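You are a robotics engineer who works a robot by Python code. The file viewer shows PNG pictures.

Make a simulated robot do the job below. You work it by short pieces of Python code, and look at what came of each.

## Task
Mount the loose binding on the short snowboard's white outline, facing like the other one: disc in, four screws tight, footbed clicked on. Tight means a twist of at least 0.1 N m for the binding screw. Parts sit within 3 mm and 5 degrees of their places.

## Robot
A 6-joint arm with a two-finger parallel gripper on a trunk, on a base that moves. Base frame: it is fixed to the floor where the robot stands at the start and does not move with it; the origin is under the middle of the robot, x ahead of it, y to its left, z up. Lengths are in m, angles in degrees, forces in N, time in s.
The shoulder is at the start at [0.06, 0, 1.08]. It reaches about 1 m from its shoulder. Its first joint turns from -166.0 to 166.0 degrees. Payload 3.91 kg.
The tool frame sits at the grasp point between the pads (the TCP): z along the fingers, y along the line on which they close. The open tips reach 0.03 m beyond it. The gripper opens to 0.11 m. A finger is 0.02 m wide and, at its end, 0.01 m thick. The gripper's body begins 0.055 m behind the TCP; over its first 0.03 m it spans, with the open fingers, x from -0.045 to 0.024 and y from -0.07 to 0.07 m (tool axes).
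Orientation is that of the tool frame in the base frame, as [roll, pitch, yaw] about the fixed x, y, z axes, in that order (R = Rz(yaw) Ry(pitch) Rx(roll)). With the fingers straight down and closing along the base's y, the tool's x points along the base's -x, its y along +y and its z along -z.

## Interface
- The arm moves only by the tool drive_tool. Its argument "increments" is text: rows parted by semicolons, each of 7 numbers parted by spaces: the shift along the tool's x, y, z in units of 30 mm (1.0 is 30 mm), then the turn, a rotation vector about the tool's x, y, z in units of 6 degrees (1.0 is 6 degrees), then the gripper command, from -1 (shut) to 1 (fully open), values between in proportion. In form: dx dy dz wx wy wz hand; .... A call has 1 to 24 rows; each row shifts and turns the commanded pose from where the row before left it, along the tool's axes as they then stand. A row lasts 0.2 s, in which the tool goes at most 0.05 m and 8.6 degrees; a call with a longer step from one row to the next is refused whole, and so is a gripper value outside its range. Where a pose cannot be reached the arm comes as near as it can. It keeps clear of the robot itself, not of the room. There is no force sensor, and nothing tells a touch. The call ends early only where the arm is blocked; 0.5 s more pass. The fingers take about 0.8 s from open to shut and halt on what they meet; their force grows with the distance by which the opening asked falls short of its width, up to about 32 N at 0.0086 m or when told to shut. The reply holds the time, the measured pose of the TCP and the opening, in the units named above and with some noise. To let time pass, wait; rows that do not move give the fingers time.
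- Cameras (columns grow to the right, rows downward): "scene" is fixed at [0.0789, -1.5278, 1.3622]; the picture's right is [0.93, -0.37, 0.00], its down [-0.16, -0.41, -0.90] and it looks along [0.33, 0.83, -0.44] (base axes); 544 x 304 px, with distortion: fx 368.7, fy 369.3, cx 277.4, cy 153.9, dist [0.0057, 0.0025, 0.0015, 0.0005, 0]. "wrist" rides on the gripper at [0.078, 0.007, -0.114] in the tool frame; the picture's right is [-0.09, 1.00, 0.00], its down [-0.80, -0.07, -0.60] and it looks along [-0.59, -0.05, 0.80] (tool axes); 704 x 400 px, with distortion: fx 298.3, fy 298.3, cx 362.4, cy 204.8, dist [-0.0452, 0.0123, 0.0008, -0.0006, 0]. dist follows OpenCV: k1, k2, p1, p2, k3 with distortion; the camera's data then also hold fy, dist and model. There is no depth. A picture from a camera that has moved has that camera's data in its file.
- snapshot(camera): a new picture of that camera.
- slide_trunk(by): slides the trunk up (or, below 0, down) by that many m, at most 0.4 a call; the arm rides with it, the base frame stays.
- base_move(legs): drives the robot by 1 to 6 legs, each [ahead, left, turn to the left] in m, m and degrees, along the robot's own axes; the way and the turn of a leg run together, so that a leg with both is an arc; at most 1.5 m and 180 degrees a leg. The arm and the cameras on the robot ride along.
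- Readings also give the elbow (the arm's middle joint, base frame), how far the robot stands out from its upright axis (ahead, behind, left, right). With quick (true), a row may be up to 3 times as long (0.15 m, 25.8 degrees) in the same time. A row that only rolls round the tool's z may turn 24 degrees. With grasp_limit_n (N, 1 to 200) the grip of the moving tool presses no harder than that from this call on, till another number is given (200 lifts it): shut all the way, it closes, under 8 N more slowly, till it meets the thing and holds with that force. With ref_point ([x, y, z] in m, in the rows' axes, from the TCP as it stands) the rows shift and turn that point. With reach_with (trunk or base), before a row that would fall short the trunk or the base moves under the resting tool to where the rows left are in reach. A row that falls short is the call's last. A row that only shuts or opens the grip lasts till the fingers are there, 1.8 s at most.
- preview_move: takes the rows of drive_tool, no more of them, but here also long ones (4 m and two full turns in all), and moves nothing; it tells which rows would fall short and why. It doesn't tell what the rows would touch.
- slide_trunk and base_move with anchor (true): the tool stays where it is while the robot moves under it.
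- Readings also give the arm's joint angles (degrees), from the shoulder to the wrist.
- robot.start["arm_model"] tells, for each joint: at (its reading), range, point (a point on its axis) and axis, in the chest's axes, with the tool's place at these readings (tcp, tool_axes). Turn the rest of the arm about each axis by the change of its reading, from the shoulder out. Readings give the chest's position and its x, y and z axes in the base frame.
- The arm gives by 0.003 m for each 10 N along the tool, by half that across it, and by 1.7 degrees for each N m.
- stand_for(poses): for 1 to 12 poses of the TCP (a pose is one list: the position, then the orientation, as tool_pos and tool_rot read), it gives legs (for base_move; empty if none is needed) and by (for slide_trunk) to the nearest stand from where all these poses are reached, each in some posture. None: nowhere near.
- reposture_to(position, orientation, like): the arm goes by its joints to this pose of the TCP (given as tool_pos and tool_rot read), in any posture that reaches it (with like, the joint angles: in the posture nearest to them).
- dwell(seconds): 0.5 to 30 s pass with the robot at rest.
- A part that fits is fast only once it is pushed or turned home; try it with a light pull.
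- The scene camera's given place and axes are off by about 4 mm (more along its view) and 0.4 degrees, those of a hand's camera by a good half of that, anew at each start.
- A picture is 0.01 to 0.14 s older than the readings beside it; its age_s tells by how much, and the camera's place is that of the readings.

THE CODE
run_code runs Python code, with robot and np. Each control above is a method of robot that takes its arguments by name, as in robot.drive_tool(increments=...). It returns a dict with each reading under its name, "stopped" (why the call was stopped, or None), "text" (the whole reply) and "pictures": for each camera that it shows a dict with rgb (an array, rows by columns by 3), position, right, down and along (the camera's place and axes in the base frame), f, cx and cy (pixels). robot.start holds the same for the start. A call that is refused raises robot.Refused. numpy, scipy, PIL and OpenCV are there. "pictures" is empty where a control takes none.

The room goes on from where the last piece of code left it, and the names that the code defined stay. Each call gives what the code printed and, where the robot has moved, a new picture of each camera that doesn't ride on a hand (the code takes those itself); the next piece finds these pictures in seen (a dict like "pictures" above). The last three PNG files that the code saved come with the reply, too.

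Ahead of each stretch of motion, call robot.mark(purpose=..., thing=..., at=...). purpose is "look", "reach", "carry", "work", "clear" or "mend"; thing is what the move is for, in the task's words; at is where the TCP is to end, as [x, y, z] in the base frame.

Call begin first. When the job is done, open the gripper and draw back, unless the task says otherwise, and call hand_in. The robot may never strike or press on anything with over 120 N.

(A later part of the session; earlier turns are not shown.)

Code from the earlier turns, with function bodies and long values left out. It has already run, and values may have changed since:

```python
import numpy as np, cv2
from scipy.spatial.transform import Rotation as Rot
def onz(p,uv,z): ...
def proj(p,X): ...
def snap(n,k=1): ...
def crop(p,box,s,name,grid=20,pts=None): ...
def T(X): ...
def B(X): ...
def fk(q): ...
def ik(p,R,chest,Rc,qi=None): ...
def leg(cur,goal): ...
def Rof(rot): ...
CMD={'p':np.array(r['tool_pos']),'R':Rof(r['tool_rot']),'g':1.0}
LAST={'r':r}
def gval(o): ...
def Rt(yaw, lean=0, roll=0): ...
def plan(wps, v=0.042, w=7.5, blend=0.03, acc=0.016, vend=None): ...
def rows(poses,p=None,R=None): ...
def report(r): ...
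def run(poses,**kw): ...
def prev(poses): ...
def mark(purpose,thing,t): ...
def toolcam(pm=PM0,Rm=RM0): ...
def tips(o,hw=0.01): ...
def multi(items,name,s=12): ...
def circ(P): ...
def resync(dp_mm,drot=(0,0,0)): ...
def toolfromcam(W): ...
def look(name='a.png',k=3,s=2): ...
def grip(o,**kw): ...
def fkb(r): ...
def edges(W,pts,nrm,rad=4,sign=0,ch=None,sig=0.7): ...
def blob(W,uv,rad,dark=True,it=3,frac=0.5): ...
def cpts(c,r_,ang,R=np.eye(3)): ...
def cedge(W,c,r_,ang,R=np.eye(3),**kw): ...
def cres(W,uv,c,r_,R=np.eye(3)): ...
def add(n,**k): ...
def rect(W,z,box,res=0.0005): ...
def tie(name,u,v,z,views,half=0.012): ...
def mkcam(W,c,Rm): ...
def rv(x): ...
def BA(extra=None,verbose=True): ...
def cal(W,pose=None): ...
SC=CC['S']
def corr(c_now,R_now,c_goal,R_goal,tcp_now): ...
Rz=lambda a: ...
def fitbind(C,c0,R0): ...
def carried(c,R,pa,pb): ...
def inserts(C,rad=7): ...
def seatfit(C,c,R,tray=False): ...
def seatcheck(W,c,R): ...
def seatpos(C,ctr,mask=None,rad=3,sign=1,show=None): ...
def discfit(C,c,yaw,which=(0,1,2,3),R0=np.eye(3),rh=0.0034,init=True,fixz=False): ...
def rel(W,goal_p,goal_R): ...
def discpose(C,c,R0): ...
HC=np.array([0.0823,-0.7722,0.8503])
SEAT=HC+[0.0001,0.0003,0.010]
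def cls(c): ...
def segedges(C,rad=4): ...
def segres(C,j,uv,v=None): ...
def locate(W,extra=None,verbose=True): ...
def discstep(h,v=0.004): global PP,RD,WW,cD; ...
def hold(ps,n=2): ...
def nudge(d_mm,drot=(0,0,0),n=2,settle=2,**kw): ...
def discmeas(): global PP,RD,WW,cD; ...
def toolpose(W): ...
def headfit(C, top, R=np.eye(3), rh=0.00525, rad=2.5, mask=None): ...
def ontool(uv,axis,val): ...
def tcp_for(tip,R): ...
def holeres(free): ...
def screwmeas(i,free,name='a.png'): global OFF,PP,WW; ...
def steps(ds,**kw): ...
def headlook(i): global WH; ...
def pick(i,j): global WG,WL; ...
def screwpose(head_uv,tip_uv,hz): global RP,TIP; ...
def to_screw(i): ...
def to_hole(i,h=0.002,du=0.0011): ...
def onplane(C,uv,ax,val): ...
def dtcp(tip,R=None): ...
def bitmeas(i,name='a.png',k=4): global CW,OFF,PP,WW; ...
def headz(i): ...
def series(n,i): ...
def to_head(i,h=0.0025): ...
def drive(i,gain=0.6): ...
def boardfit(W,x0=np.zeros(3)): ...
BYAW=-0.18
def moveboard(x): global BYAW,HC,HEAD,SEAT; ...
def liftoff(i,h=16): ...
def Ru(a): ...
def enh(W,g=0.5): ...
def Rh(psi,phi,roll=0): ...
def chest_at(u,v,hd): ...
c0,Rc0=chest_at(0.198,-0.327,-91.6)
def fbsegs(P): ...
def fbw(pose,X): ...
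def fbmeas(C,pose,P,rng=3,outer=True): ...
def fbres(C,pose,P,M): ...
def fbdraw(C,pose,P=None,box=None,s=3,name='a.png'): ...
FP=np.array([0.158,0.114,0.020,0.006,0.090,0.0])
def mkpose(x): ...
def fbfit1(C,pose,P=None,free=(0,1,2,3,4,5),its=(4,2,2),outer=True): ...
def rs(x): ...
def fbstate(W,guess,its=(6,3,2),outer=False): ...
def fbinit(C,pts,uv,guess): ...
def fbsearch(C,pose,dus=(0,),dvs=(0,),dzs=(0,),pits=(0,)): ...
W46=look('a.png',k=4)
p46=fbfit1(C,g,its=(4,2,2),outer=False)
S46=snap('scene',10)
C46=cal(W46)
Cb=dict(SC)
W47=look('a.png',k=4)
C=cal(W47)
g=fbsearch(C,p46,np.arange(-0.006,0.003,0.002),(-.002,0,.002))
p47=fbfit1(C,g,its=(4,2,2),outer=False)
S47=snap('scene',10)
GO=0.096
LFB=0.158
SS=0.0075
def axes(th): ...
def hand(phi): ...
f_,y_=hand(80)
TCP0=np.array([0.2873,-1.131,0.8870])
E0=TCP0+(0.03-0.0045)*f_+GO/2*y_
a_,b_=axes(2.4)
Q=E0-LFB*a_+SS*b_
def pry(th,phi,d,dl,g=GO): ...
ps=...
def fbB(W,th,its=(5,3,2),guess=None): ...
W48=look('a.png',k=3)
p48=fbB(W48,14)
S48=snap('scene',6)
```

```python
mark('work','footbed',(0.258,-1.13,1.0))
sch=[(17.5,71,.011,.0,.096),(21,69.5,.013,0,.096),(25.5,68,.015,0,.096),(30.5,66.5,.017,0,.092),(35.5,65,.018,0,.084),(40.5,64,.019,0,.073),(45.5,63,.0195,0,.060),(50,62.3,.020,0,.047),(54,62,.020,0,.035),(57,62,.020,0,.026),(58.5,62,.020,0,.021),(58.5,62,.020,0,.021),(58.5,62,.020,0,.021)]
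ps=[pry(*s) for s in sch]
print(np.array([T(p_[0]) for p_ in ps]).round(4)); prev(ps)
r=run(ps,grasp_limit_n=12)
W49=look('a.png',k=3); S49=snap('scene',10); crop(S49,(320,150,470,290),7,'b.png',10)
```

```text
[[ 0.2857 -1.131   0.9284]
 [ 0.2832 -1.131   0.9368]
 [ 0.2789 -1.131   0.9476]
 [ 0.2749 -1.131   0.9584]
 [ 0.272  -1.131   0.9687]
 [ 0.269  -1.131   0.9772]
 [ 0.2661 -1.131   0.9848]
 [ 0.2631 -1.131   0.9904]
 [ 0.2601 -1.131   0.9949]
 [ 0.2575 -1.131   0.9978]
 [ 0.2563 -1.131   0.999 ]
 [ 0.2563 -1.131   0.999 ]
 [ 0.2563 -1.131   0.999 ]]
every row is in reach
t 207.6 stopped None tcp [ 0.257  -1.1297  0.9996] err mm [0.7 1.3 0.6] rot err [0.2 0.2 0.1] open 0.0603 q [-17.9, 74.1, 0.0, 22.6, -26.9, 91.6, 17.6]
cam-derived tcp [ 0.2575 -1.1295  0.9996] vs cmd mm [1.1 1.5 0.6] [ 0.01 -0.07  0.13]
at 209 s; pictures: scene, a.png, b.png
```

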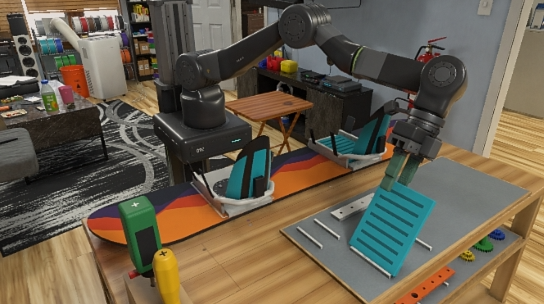

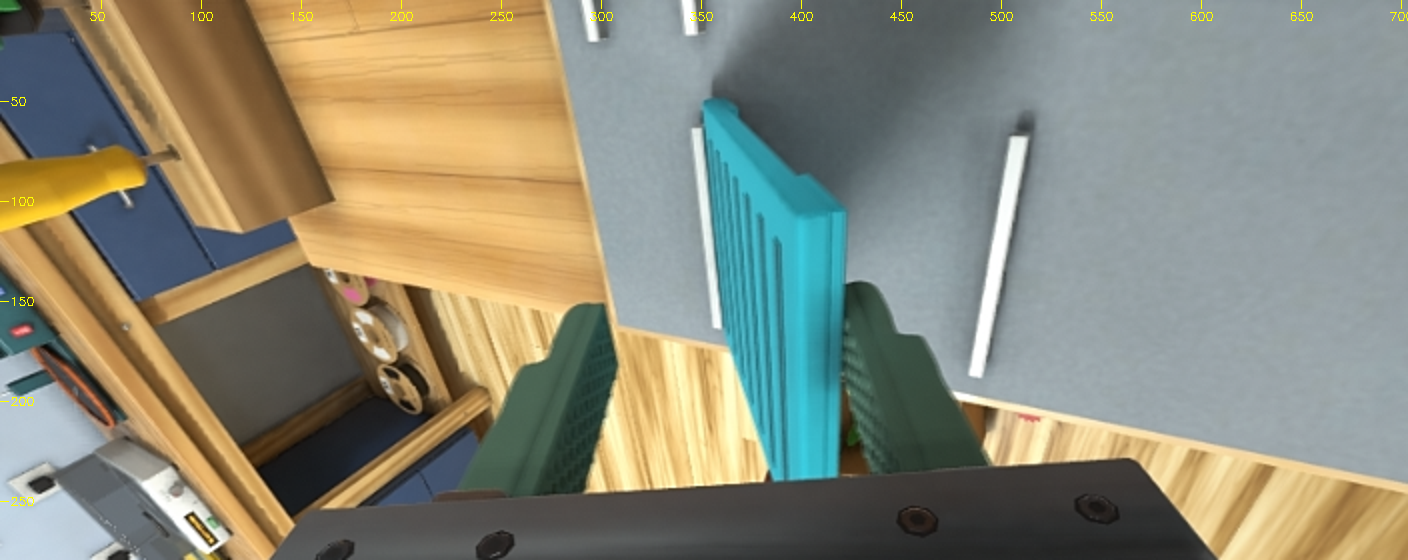

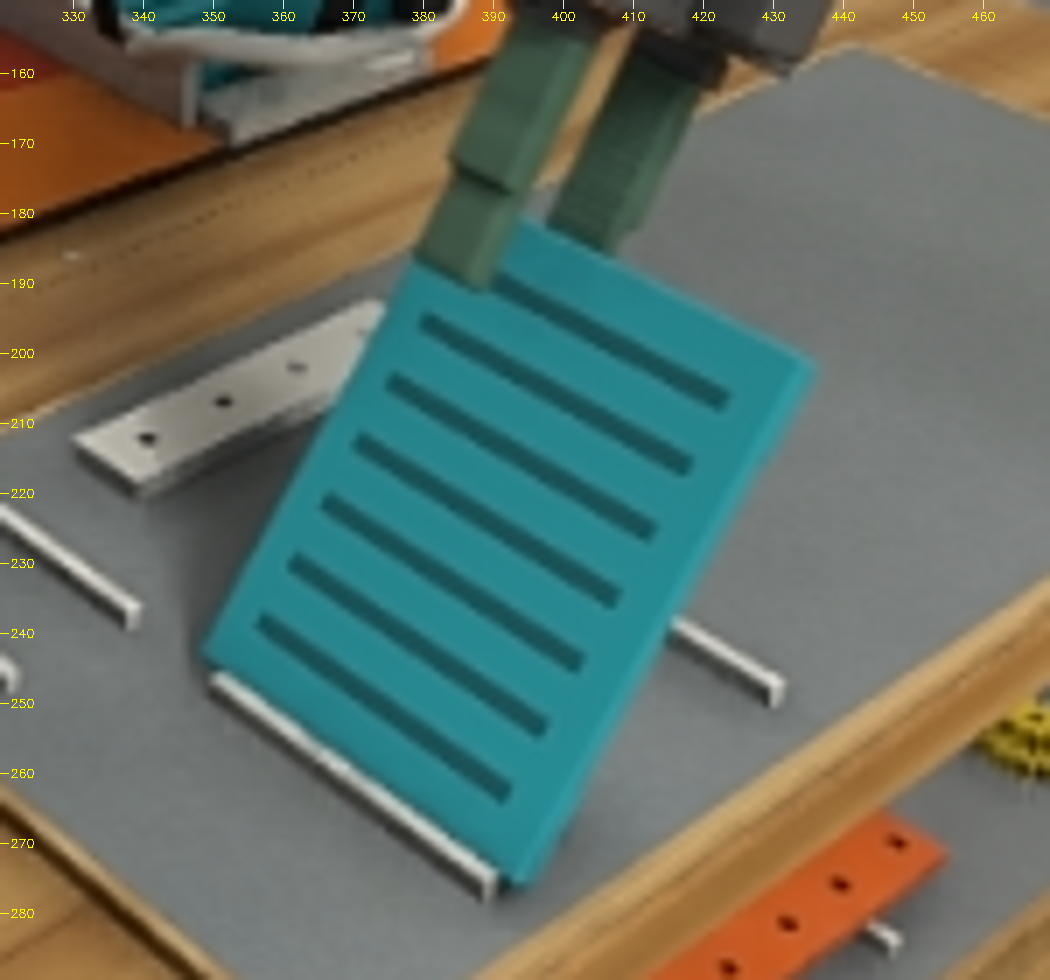

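```python
W50=look(None,k=4); crop(W50,(330,30,470,250),6,'a.png',10)
def fbB2(W,guess,its=(4,2,2)): return fbB(W,0,its,guess)
Cb=dict(SC); Cb['rgb']=snap('scene',10)['rgb']
g=fbinit(Cb,np.array([[-.079,.057,0],[-.079,-.057,0],[.079,-.057,0],[-.06,.045,0],[.06,-.045,0]]),[(348.3,243),(393.5,274.5),(434.3,201.5),(356.7,238.2),(423,207)],(np.array([0.22,-1.15,0.92]),Rot.from_euler('y',-52,degrees=True).as_matrix()))
ps_=fbfit1(Cb,g,its=(2,2),outer=False)
print((ontool([(422,105.5),(402,108.5),(404,87),(351,50.5)],0,0.0365)*1e3).round(1))
```

```text
cam-derived tcp [ 0.2572 -1.1305  1.0003] vs cmd mm [0.9 0.5 1.3] [ 0.01 -0.19  0.07]
init res 0.36
fb [ 0.2133 -1.15    0.9228] [  0.65 -58.92  -0.17] n 162 med 0.04
[[ 36.5  28.4   7.2]
 [ 36.5  20.    5.6]
 [ 36.5  24.4  36.5]
 [ 36.5  -5.5 160. ]]
at 210 s; pictures: a.png
```

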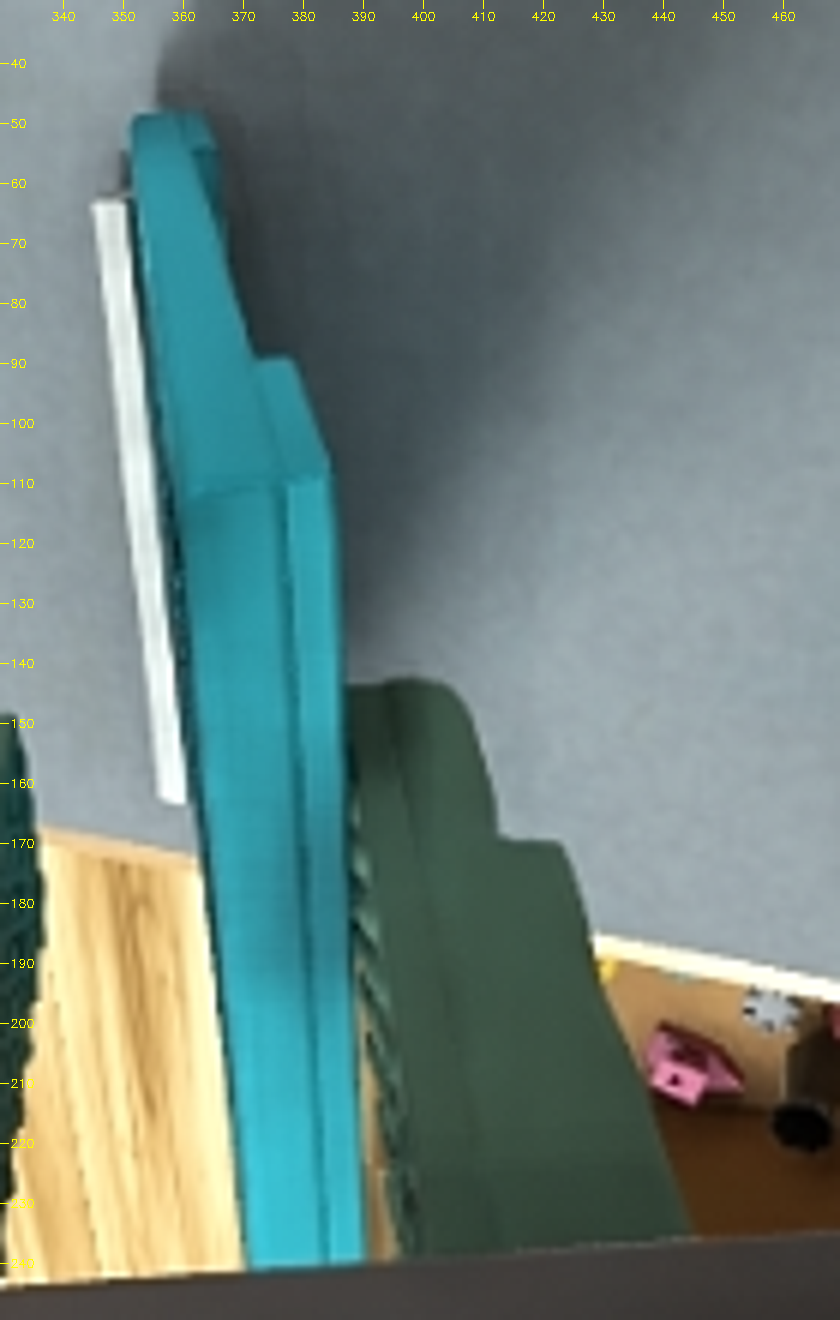

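```python
for x in (0.035,0.0365,0.038):
    P_=ontool([(360.5,112),(376,109.5),(384.5,108),(378.5,89),(351.5,49.3),(364,48.5),(371.5,89.5)],0,x)*1e3
    print(x,P_[:,1:].round(1).tolist(),'len',np.linalg.norm(P_[0]-P_[4]).round(1))
p,R=toolpose(W50)
print('scene-based corners in tool',((fbw(ps_,[[.079,.057,0],[-.079,.057,0],[.079,-.057,0]])-p)@R*1e3).round(1))
```

```text
0.035 [[3.0, 9.9], [9.6, 11.4], [13.3, 12.4], [12.1, 42.4], [-5.7, 176.2], [5.3, 174.0], [8.5, 42.6]] len 166.5
0.0365 [[3.1, 5.6], [9.5, 7.0], [13.1, 7.9], [11.9, 36.9], [-5.2, 166.0], [5.4, 163.9], [8.5, 37.1]] len 160.6
0.038 [[3.3, 1.2], [9.5, 2.6], [12.9, 3.5], [11.7, 31.4], [-4.8, 155.7], [5.5, 153.7], [8.4, 31.6]] len 154.8
scene-based corners in tool [[ 37.2   1.4   9.8]
 [ 37.4  -7.4 167.6]
 [-76.8   2.2  10. ]]
at 210 s; pictures: none, as the robot has not moved
```

```python
f_,y_=hand(62); t0=T(CMD['p']); t1=t0-0.0055*f_
mark('reach','footbed',t1)
r=run([(B(t1),CMD['R'],CMD['g']),(B(t1),CMD['R'],-1.0)],grasp_limit_n=200)
mark('carry','footbed',(0.28,-0.95,1.17))
r=run(plan([((t1[0]+0.006,-1.124,t1[2]+0.045),CMD['R'],None)],v=0.025,acc=0.010))
W51=look(None,k=4); crop(W51,(300,30,440,250),5,'a.png',10)
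S51=snap('scene',10); crop(S51,(320,130,470,290),6,'b.png',10)
```

```text
t 211.2 stopped None tcp [ 0.2588 -1.1288  1.0053] err mm [-0.1  2.2  1.5] rot err [ 0.1 -0.  -0. ] open 0.01 q [-18.1, 74.0, 0.0, 22.0, -26.7, 92.4, 17.5]
t 212.5 stopped None tcp [ 0.2658 -1.1241  1.0492] err mm [ 0.9 -0.1  0.4] rot err [ 0.2 -0.1  0.1] open 0.01 q [-18.6, 71.7, 0.0, 19.8, -26.8, 96.6, 15.9]
cam-derived tcp [ 0.266  -1.1247  1.0497] vs cmd mm [ 1.1 -0.7  0.8] [ 0.13 -0.12  0.02]
at 213 s; pictures: scene, a.png, b.png
```

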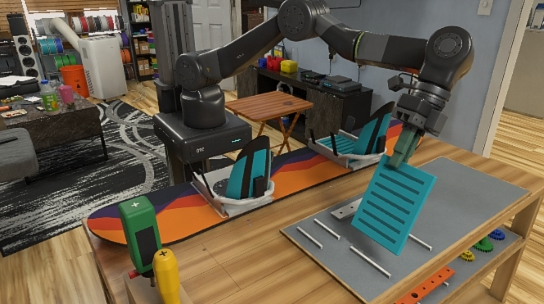

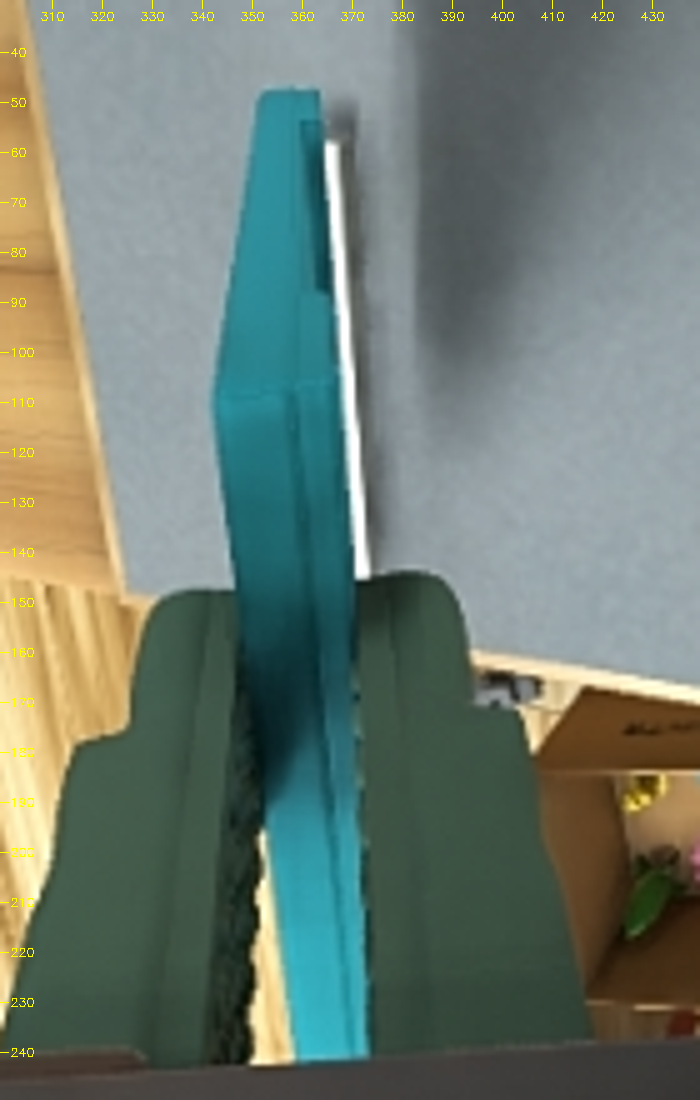

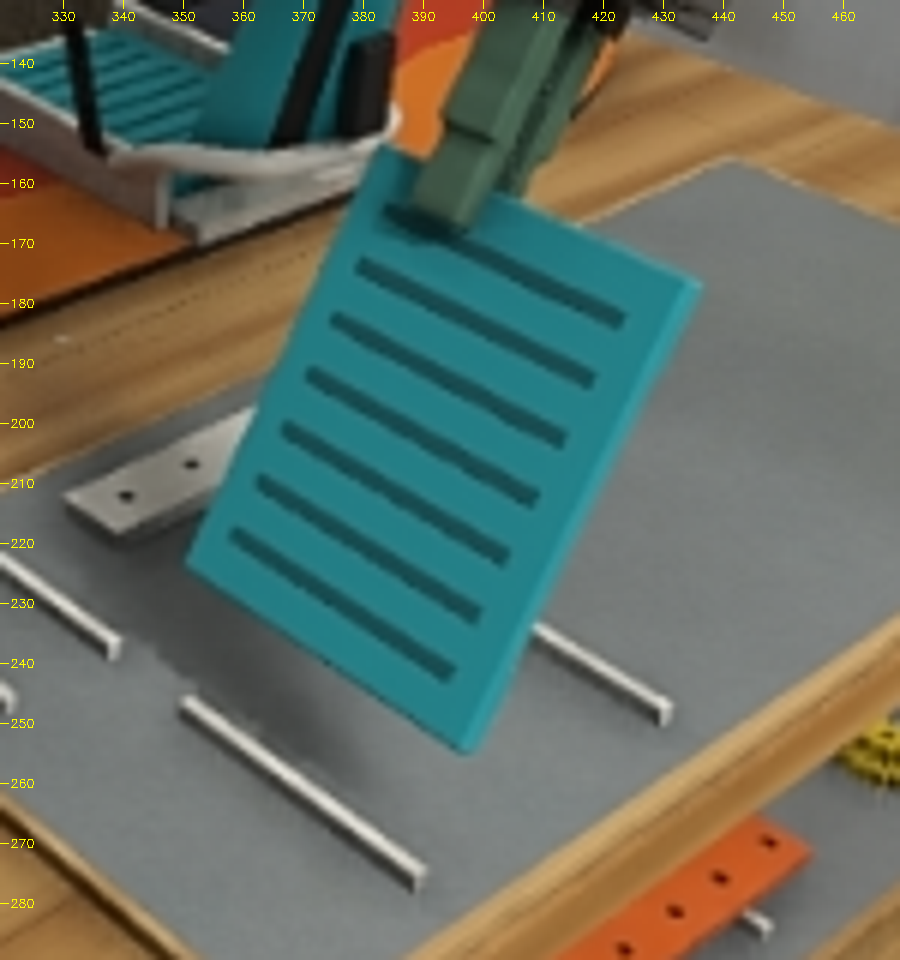

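```python
for x in (0.036,0.037,0.038):
    P_=ontool([(342.3,108.8),(357.5,106.5),(366.6,105.5),(365.3,88),(351.3,48),(363.3,47.3),(363.5,53.5)],0,x)*1e3
    print(x,P_[:,1:].round(1).tolist(),'len',np.linalg.norm(P_[0]-P_[4]).round(1))
print('end edge (lower) at y=5',(ontool([(366.6,105.5),(368.6,130),(370.5,160),(373.3,238)],1,0.005)*1e3).round(1))
Cb=dict(SC); Cb['rgb']=S51['rgb']
g=fbinit(Cb,np.array([[-.079,.057,0],[-.079,-.057,0],[.079,-.057,0],[.079,.057,0],[.06,-.045,0]]),[(350.3,222.7),(396.3,254.5),(433.5,175.7),(382.7,153.2),(423,183.3)],(np.array([0.22,-1.15,0.97]),Rot.from_euler('y',-62,degrees=True).as_matrix()))
ps_=fbfit1(Cb,g,its=(2,2),outer=False); p,R=toolpose(W51)
print('scene-based corners in tool',((fbw(ps_,[[.079,.057,0],[-.079,.057,0],[.079,-.057,0],[-.079,-.057,0]])-p)@R*1e3).round(1))
FBC=np.array([[x,y,z] for x in(-0.077,0.037) for y in(-.005,.005) for z in(0.012,0.170)])
ps=plan([((0.275,-1.09,1.11),Rh(15,118),None),((0.28,-0.95,1.17),Rh(88.4,118),None)],blend=0.03)
q=np.array([-18.6,71.7,19.8,-26.8,96.6,15.9])
for p_,R_,g_ in ps:
    X=T(p_+FBC@R_.T); q,e=ik(p_,R_,c0,Rc0,q); print(T(p_).round(3),X.min(0).round(3),X.max(0).round(3),q)
prev(ps)
c1,Rc1=chest_at(0.152,-0.03,-91.6)
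for t,R,qi in [((0.069,-0.50,0.97),Rh(88.4,172),[0,50,120,0,-85,-90]),((0.068,-0.62,0.866),Rh(88.4,180),[0,70,100,0,-85,-90]),((0.085,-0.73,0.90),Rh(88.4,150),[0,70,100,0,-35,-90])]:
    print(ik(B(t),R,c1,Rc1,np.array(qi,float)))
```

```text
0.036 [[-4.8, 13.1], [1.8, 14.4], [5.7, 14.7], [5.4, 42.7], [-5.8, 176.6], [4.8, 174.1], [4.9, 143.2]] len 163.5
0.037 [[-4.5, 10.1], [1.9, 11.3], [5.8, 11.6], [5.4, 38.9], [-5.5, 169.6], [4.9, 167.1], [4.9, 137.0]] len 159.6
0.038 [[-4.2, 7.0], [2.0, 8.2], [5.8, 8.5], [5.5, 35.2], [-5.2, 162.6], [4.9, 160.2], [5.0, 130.8]] len 155.6
end edge (lower) at y=5 [[ 19.    5.   67.6]
 [  2.7   5.   68.6]
 [ -7.    5.   45.9]
 [  4.5   5.  -35.2]]
init res 0.45
fb [ 0.2168 -1.1449  0.9681] [ -0.22 -61.49   0.03] n 164 med 0.05
scene-based corners in tool [[ 36.6  -4.2  16.1]
 [ 36.3  -5.9 174.1]
 [-77.4  -4.8  15.9]
 [-77.7  -6.5 173.8]]
[ 0.266 -1.119  1.057] [ 0.181 -1.199  0.905] [ 0.268 -1.083  1.049] [-18.8  70.2  22.2 -27.   95.   14.6]
[ 0.27  -1.109  1.077] [ 0.181 -1.195  0.924] [ 0.277 -1.072  1.068] [-19.5  65.6  28.6 -27.4  91.5  11.7]
[ 0.274 -1.092  1.103] [ 0.183 -1.187  0.951] [ 0.292 -1.056  1.095] [-20.3  59.5  36.7 -27.9  86.7   6.7]
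[ 0.275 -1.077  1.116] [ 0.184 -1.18   0.963] [ 0.303 -1.043  1.107] [-20.8  54.6  44.3 -28.3  81.1   1.9]
[ 0.276 -1.063  1.122] [ 0.184 -1.171  0.969] [ 0.313 -1.031  1.113] [-21.2  50.4  51.2 -28.6  75.3  -3.1]
[ 0.276 -1.049  1.128] [ 0.187 -1.161  0.975] [ 0.322 -1.02   1.12 ] [-21.4  46.5  57.3 -28.5  69.9  -8.5]
[ 0.277 -1.034  1.134] [ 0.191 -1.148  0.981] [ 0.33  -1.009  1.126] [-21.5  42.8  62.7 -28.1  65.  -14.4]
[ 0.277 -1.02   1.14 ] [ 0.196 -1.134  0.988] [ 0.337 -0.998  1.132] [-21.5  39.4  67.4 -27.2  60.5 -20.8]
[ 0.278 -1.006  1.146] [ 0.203 -1.118  0.994] [ 0.343 -0.988  1.138] [-21.4  36.2  71.5 -25.8  56.5 -28. ]
[ 0.279 -0.992  1.152] [ 0.211 -1.099  1.   ] [ 0.349 -0.978  1.144] [-21.1  33.1  75.  -23.5  53.  -36. ]
[ 0.279 -0.977  1.158] [ 0.22  -1.079  1.006] [ 0.353 -0.968  1.15 ] [-20.7  30.2  77.9 -20.5  50.2 -44.8]
[ 0.28  -0.963  1.164] [ 0.231 -1.058  1.012] [ 0.356 -0.959  1.156] [-20.3  27.5  80.2 -16.6  48.2 -54.4]
[ 0.28  -0.954  1.168] [ 0.238 -1.043  1.016] [ 0.357 -0.953  1.16 ] [-19.9  25.9  81.4 -13.7  47.3 -61.1]
[ 0.28 -0.95  1.17] [ 0.241 -1.036  1.018] [ 0.357 -0.95   1.162] [-19.7  25.2  81.9 -12.4  47.1 -63.9]
every row is in reach
(array([  1.4,  60.8, 134.1,  -1.3, -96.9, -90.3]), 0.0)
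(array([  0.5,  77.8, 107.3,  -0.4, -95.1, -90. ]), 0.0)
(array([ -2.1,  58.8,  93.3,   3.5, -32.1, -91.9]), 0.0)
at 213 s; pictures: scene
```

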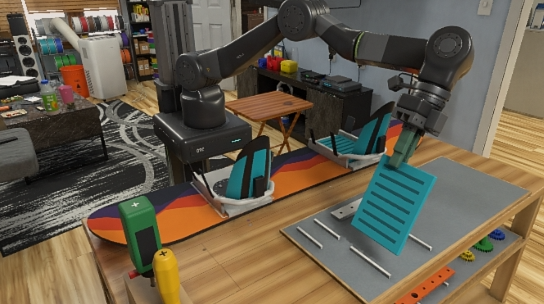

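```python
mark('carry','footbed',(0.235,-0.623,1.17))
r=run(ps)
cur=r['robot x, y, heading']; goal=list(B([0.153,0.0,0])[:2])+[cur[2]]
lg=leg(cur,goal); print(cur,goal,lg)
r=robot.base_move(legs=[lg]); LAST['r']=r; print(r['text'])
CMD['p']=np.array(r['tool_pos']); CMD['R']=Rof(r['tool_rot']); print(T(CMD['p']),T(np.array(r['chest position'])))
W52=look('a.png',k=3)
```

```text
t 215.7 stopped None tcp [ 0.2797 -0.9472  1.17  ] err mm [-0.3  2.8  0. ] rot err [-0.29  0.31 -0.3 ] open 0.01 q [-20.1, 24.7, 0.0, 82.8, -13.4, 46.5, -62.5]
[0.2734, -0.2671, -77.1] [np.float64(0.14812658897785047), np.float64(0.03830814062032954), -77.1] [-0.3256673074105755, -0.05392925690418068, 0.0]
clock: 218.0
tool_pos: [0.3855, -0.5413, 1.1683]
tool_rot: [-151.7, -0.2, -167.0]
opening: 0.01
joint angles: [-20.1, 24.7, 0.0, 82.8, -13.4, 46.6, -62.5]
elbow: [0.2348, -0.1321, 1.494]
trunk travel left (down, up): [-0.495, 0.045]
robot x, y, heading: [0.1455, 0.0371, -76.8]
stands out: [0.647, 0.28, 0.28, 0.28]
chest position: [0.145, 0.0365, 1.0796]
chest axes: [[0.2308, -0.973, -0.0014], [0.973, 0.2308, -0.0004], [0.0007, -0.0013, 1.0]]
[ 0.2377 -0.6206  1.1683] [ 0.1495 -0.001   1.0796]
cam-derived tcp [ 0.2388 -0.6213  1.1675] vs cmd mm [ 1.1 -0.7 -0.8] [ 0.14 -0.05 -0.1 ]
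at 218 s; pictures: scene, a.png
```

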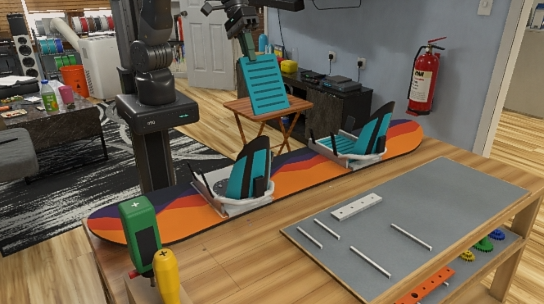

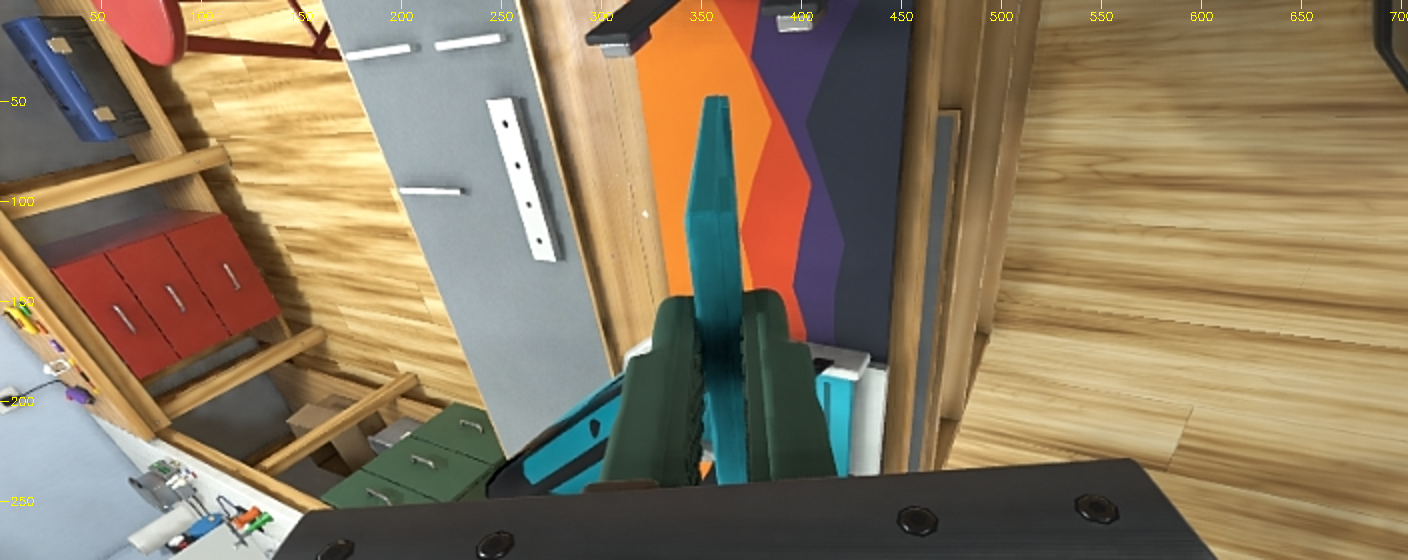

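```python
c1=np.array(r['chest position']); Rc1=np.array(r['chest axes']).T
qa=np.array([-20.1,24.7,82.8,-13.4,46.6,-62.5])
tgt=(0.070,-0.555,0.965); Rg=Rh(88.4,176)
qb,e=ik(B(tgt),Rg,c1,Rc1,np.array([0,60,120,0,-85,-90.])); print(qb,e)
for s in np.linspace(0,1,11):
    p_,R_=fk(qa+(qb-qa)*s); p_=c1+Rc1@p_; R_=Rc1@R_; X=T(p_+FBC@R_.T); print(round(s,1),T(p_).round(3),X.min(0).round(3),X.max(0).round(3))
print(Rot.from_matrix(Rg).as_euler('xyz',degrees=True))
```

```text
[  0.4  59.9 120.8   0.1 -86.7 -90. ] 0.0
0.0 [ 0.237 -0.62   1.169] [ 0.197 -0.707  1.016] [ 0.314 -0.62   1.161]
0.1 [ 0.234 -0.641  1.126] [ 0.197 -0.738  0.979] [ 0.319 -0.641  1.122]
0.2 [ 0.227 -0.655  1.087] [ 0.191 -0.765  0.948] [ 0.32  -0.654  1.087]
0.3 [ 0.216 -0.663  1.053] [ 0.181 -0.785  0.923] [ 0.315 -0.661  1.056]
0.4 [ 0.201 -0.665  1.023] [ 0.166 -0.799  0.905] [ 0.304 -0.662  1.029]
0.5 [ 0.183 -0.66   1.   ] [ 0.148 -0.805  0.895] [ 0.287 -0.659  1.007]
0.6 [ 0.163 -0.65   0.981] [ 0.128 -0.804  0.892] [ 0.265 -0.65   0.989]
0.7 [ 0.14  -0.634  0.969] [ 0.104 -0.795  0.896] [ 0.237 -0.636  0.977]
0.8 [ 0.116 -0.613  0.962] [ 0.08  -0.779  0.907] [ 0.207 -0.618  0.969]
0.9 [ 0.092 -0.586  0.96 ] [ 0.055 -0.755  0.924] [ 0.174 -0.595  0.967]
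1.0 [ 0.07  -0.555  0.965] [ 0.028 -0.727  0.948] [ 0.146 -0.566  0.969]
[ -94.     0.  -167.1]
at 218 s; pictures: none, as the robot has not moved
```

```python
for tgt,ph in [((0.070,-0.555,1.05),178),((0.070,-0.555,1.08),178),((0.070,-0.53,1.06),180)]:
    Rg=Rh(88.4,ph); qb,e=ik(B(tgt),Rg,c1,Rc1,np.array([0,60,120,0,-85,-90.])); print(tgt,qb,e)
    for s in np.linspace(0.2,1,5):
        p_,R_=fk(qa+(qb-qa)*s); p_=c1+Rc1@p_; R_=Rc1@R_; X=T(p_+FBC@R_.T); print('  ',round(s,1),T(p_).round(3),X.min(0).round(3),X.max(0).round(3))
```

```text
(0.07, -0.555, 1.05) [  0.4  44.8 123.4   0.1 -76.3 -90. ] 0.0
   0.2 [ 0.223 -0.645  1.11 ] [ 0.187 -0.757  0.971] [ 0.315 -0.645  1.11 ]
   0.4 [ 0.197 -0.652  1.068] [ 0.162 -0.788  0.952] [ 0.298 -0.65   1.073]
   0.6 [ 0.16  -0.639  1.044] [ 0.124 -0.795  0.959] [ 0.26  -0.639  1.052]
   0.8 [ 0.115 -0.607  1.039] [ 0.079 -0.774  0.989] [ 0.205 -0.612  1.046]
   1.0 [ 0.07  -0.555  1.05 ] [ 0.028 -0.727  1.04 ] [ 0.146 -0.566  1.055]
(0.07, -0.555, 1.08) [  0.4  38.9 123.6   0.1 -70.5 -90. ] 0.0
   0.2 [ 0.221 -0.642  1.119] [ 0.185 -0.753  0.981] [ 0.313 -0.641  1.119]
   0.4 [ 0.194 -0.647  1.085] [ 0.159 -0.783  0.97 ] [ 0.295 -0.645  1.09 ]
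   0.6 [ 0.158 -0.634  1.068] [ 0.123 -0.79   0.982] [ 0.258 -0.635  1.076]
   0.8 [ 0.114 -0.604  1.067] [ 0.078 -0.771  1.017] [ 0.204 -0.609  1.074]
   1.0 [ 0.07  -0.555  1.08 ] [ 0.028 -0.727  1.069] [ 0.146 -0.565  1.085]
(0.07, -0.53, 1.06) [  0.5  44.1 127.4  -0.1 -81.5 -90. ] 0.0
   0.2 [ 0.223 -0.643  1.108] [ 0.187 -0.755  0.97 ] [ 0.316 -0.642  1.108]
   0.4 [ 0.196 -0.645  1.066] [ 0.161 -0.783  0.951] [ 0.299 -0.644  1.071]
   0.6 [ 0.159 -0.627  1.044] [ 0.124 -0.784  0.961] [ 0.26  -0.627  1.052]
   0.8 [ 0.114 -0.588  1.042] [ 0.078 -0.757  0.997] [ 0.205 -0.594  1.05 ]
   1.0 [ 0.07 -0.53  1.06] [ 0.029 -0.702  1.055] [ 0.147 -0.541  1.065]
at 218 s; pictures: none, as the robot has not moved
```

```python
tgt=(0.070,-0.555,1.10); Rg=Rh(88.4,177)
qb,e=ik(B(tgt),Rg,c1,Rc1,np.array([0,60,120,0,-85,-90.])); print(qb)
print(min(T((c1+Rc1@fk(qa+(qb-qa)*s)[0])+FBC@(Rc1@fk(qa+(qb-qa)*s)[1]).T)[:,2].min() for s in np.linspace(0,1,21)))
mark('carry','footbed',(0.069,-0.615,0.866))
r=robot.reposture_to(position=[float(x) for x in B(tgt)],orientation=[float(x) for x in Rot.from_matrix(Rg).as_euler('xyz',degrees=True)],like=[float(qb[0]),float(qb[1]),0.0]+[float(x) for x in qb[2:]])
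LAST['r']=r; print(r['text']); CMD['p']=B(tgt); CMD['R']=Rg; report(r)
W53=look(None,k=3); crop(W53,(0,0,704,280),2,'a.png',50)
```

```text
[  0.4  34.4 123.3   0.1 -64.7 -90. ]
0.9810148869680098
Traceback (most recent call last):
  File "code139", line 5, in <module>
    r=robot.reposture_to(position=[float(x) for x in B(tgt)],orientation=[float(x) for x in Rot.from_matrix(Rg).as_euler('xyz',degrees=True)],like=[float(qb[0]),float(qb[1]),0.0]+[float(x) for x in qb[2:]])
Refused: it found no way there; nothing moved
at 218 s; pictures: scene
```

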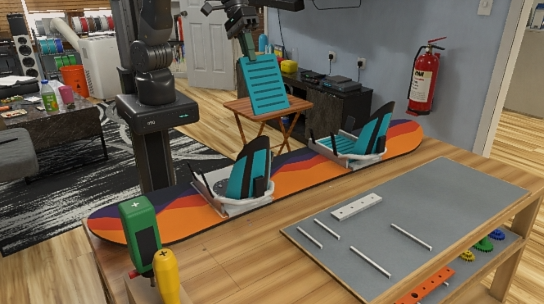

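```python
ps=plan([((0.12,-0.605,1.14),Rh(90,128),None),((0.071,-0.59,1.10),Rh(88.4,140),None),((0.070,-0.565,1.03),Rh(88.4,166),None),((0.069,-0.565,0.965),Rh(88.4,177),None)],blend=0.02)
q=qa.copy(); lastJ5=q[4]
for p_,R_,g_ in ps:
    X=T(p_+FBC@R_.T); qi=q.copy()
    q,e=ik(p_,R_,c1,Rc1,qi); q2,e2=ik(p_,R_,c1,Rc1,np.array([q[0],q[1],q[2],0,-abs(q[4])-1,-90.]))
    print(T(p_).round(3),X.min(0).round(3),X.max(0).round(3),q,e,q2 if abs(q2[3]-q[3])>5 else '')
prev(ps)
```

```text
[ 0.227 -0.619  1.166] [ 0.188 -0.708  1.015] [ 0.304 -0.62   1.158] [-19.   24.3  84.1 -13.4  44.6 -63.5] 0.0 
[ 0.202 -0.616  1.16 ] [ 0.163 -0.71   1.012] [ 0.279 -0.617  1.152] [-16.2  23.2  87.4 -13.1  39.9 -66.1] 0.0 
[ 0.162 -0.611  1.15 ] [ 0.124 -0.712  1.007] [ 0.239 -0.613  1.143] [-11.6  22.   91.6 -11.5  32.9 -71.3] 0.0 
[ 0.124 -0.605  1.139] [ 0.087 -0.714  1.002] [ 0.201 -0.608  1.133] [ -6.7  21.4  95.2  -8.2  25.6 -78.1] 0.0 
[ 0.093 -0.597  1.118] [ 0.054 -0.721  0.993] [ 0.17  -0.601  1.113] [ -2.8  21.9 101.9  -8.6  11.8 -79.8] 0.0 
[ 0.072 -0.588  1.095] [ 0.031 -0.727  0.986] [ 0.149 -0.594  1.092] [  0.2  23.4 105.2   9.6  -0.5 -99.4] 0.0018 
[ 0.071 -0.581  1.075] [ 0.03  -0.732  0.984] [ 0.147 -0.588  1.074] [  0.2  26.8 112.3   0.7 -18.2 -90.5] 0.0 
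[ 0.07  -0.574  1.056] [ 0.029 -0.734  0.983] [ 0.147 -0.582  1.056] [  0.2  31.7 116.9   0.3 -35.1 -90.2] 0.0 
[ 0.07  -0.567  1.036] [ 0.029 -0.734  0.983] [ 0.147 -0.576  1.037] [  0.3  38.5 120.2   0.2 -52.5 -90. ] 0.0 
[ 0.07  -0.565  1.002] [ 0.028 -0.736  0.97 ] [ 0.146 -0.575  1.005] [  0.4  49.2 121.    0.1 -70.9 -90. ] 0.0 
[ 0.069 -0.565  0.976] [ 0.027 -0.737  0.957] [ 0.146 -0.575  0.98 ] [  0.5  57.1 119.9  -0.  -82.2 -90. ] 0.0 
[ 0.069 -0.565  0.965] [ 0.027 -0.737  0.951] [ 0.146 -0.576  0.969] [  0.5  60.3 119.2  -0.  -86.5 -90. ] 0.0 
every row is in reach
at 218 s; pictures: scene
```

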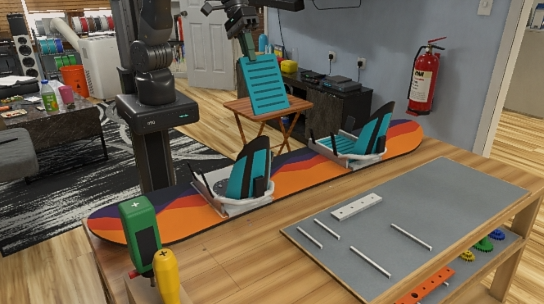

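```python
ps=plan([((0.0695,-0.605,1.14),Rh(88.4,125),None),((0.069,-0.585,1.09),Rh(88.4,143),None),((0.069,-0.565,1.03),Rh(88.4,166),None),((0.069,-0.565,0.965),Rh(88.4,177),None)],v=0.038,w=6.5,blend=0.025)
q=qa.copy()
for p_,R_,g_ in ps:
    X=T(p_+FBC@R_.T); q,e=ik(p_,R_,c1,Rc1,q.copy()); print(T(p_).round(3),X.min(0).round(3),q,e)
t=robot.preview_move(increments='; '.join(rows(ps)))['text']; print(t)
if 'every row is in reach' in t:
    mark('carry','footbed',(0.069,-0.615,0.866)); r=run(hold(ps,1))
    W53=look(None,k=3); crop(W53,(0,0,704,280),2,'a.png',50)
    S53=snap('scene',8); crop(S53,(130,60,330,240),5,'b.png',20)
```

```text
[ 0.227 -0.62   1.167] [ 0.187 -0.708  1.015] [-19.   24.4  83.6 -13.1  45.3 -63.7] 0.0
[ 0.201 -0.617  1.162] [ 0.162 -0.708  1.012] [-16.1  23.6  85.7 -12.2  42.6 -66.6] 0.0
[ 0.166 -0.614  1.156] [ 0.126 -0.708  1.008] [-11.9  22.8  88.  -10.2  39.1 -71.5] 0.0
[ 0.13  -0.611  1.15 ] [ 0.09  -0.708  1.004] [ -7.5  22.3  89.6  -7.4  35.9 -77.4] 0.0
[ 0.094 -0.607  1.144] [ 0.054 -0.709  1.   ] [ -2.9  22.3  90.6  -3.4  33.1 -84.3] 0.0
[ 0.072 -0.603  1.134] [ 0.032 -0.712  0.995] [  0.   22.2  93.4  -0.5  27.1 -89.2] 0.0
[ 0.069 -0.596  1.117] [ 0.029 -0.718  0.99 ] [  0.4  22.2  99.3  -0.2  15.2 -89.7] 0.0
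[ 0.069 -0.589  1.1  ] [ 0.028 -0.724  0.986] [  0.4  23.1 105.2  -0.5   2.1 -89.5] 0.0
[ 0.069 -0.583  1.083] [ 0.028 -0.728  0.983] [  0.4  25.3 110.3  -0.  -11.3 -89.9] 0.0
[ 0.069 -0.577  1.066] [ 0.028 -0.732  0.982] [  0.5  28.7 114.6  -0.  -25.3 -89.9] 0.0
[ 0.069 -0.572  1.05 ] [ 0.028 -0.734  0.983] [  0.5  33.4 118.1  -0.1 -39.8 -89.9] 0.0
[ 0.069 -0.567  1.032] [ 0.027 -0.734  0.982] [  0.5  39.7 120.5  -0.1 -54.8 -89.9] 0.0
[ 0.069 -0.565  1.002] [ 0.027 -0.736  0.97 ] [  0.5  49.3 121.   -0.1 -71.1 -90. ] 0.0
[ 0.069 -0.565  0.976] [ 0.027 -0.737  0.956] [  0.5  57.1 119.9  -0.1 -82.2 -90. ] 0.0
[ 0.069 -0.565  0.965] [ 0.027 -0.737  0.951] [  0.5  60.3 119.2  -0.  -86.5 -90. ] 0.0
every row is in reach
t 221.3 stopped None tcp [ 0.0673 -0.5652  0.9662] err mm [-1.7 -0.2  1.2] rot err [ 0.2  -0.11 -0.3 ] open 0.01 q [0.7, 59.9, 0.0, 119.5, -0.1, -86.3, -89.9]
cam-derived tcp [ 0.069  -0.5651  0.9654] vs cmd mm [ 0.  -0.1  0.4] [ 0.29 -0.17 -0.15]
at 221 s; pictures: scene, a.png, b.png
```

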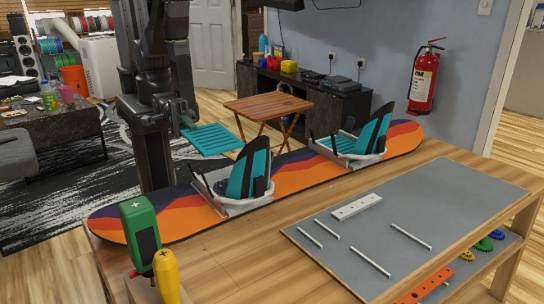

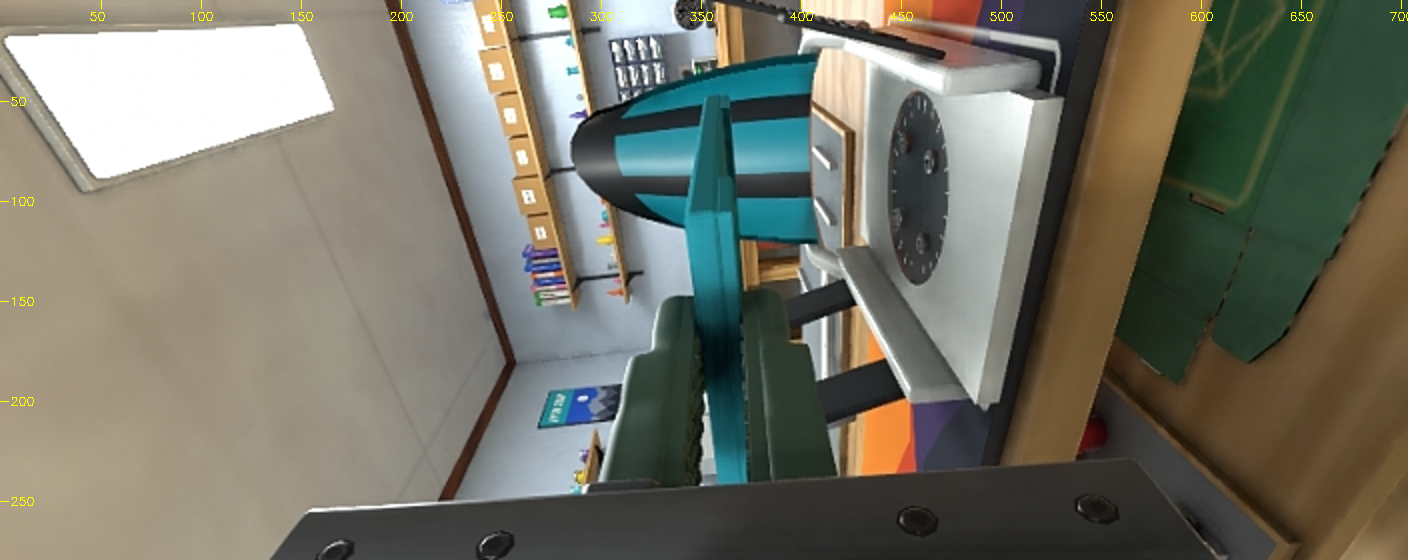

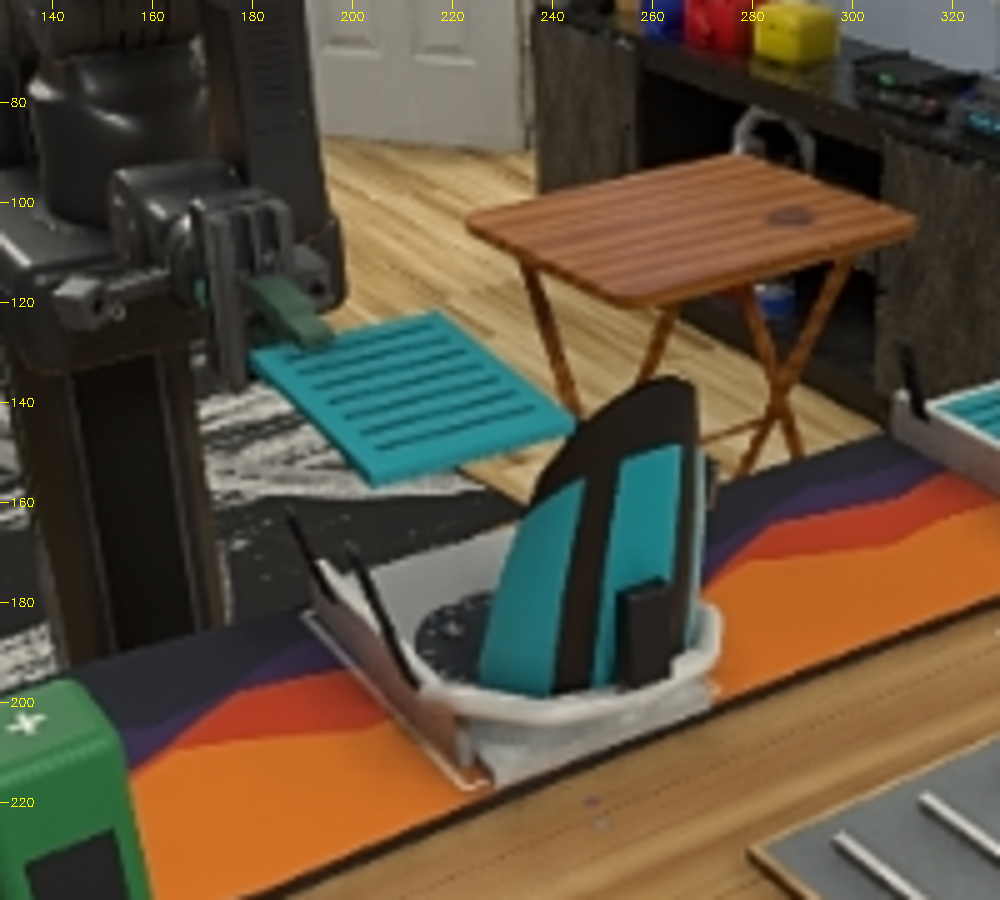

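```python
W53=look(None,k=8); C53=cal(W53)
print(HC,BYAW,SEAT if 'SEAT' in globals() else None)
def bw(X):
    X=np.asarray(X,float).reshape(-1,3); Y=X@Rot.from_euler('z',BYAW,degrees=True).as_matrix().T; Y[:,0]+=HC[0]; Y[:,1]+=HC[1]; return B(Y)
an=np.radians(np.arange(0,360,15))
pts=np.concatenate([np.c_[0.049*np.cos(an),0.049*np.sin(an),0*an+0.8603],[[x,y,0.861] for x in(-.02,.02) for y in(-.02,.02)],[[x,y,z] for x in(-.059,.059) for y in(-.105,.105) for z in(.8503,.8603)]])
crop(C53,(400,0,560,220),6,'a.png',10,proj(C53,bw(pts)))
crop(C53,(400,0,560,220),6,'b.png',10)
```

```text
cam-derived tcp [ 0.069  -0.5651  0.9654] vs cmd mm [ 0.  -0.1  0.4] [ 0.29 -0.17 -0.15]
[ 0.0846 -0.7572  0.8503] -1.5997578150757636 [ 0.0846 -0.7572  0.8603]
at 221 s; pictures: a.png, b.png
```

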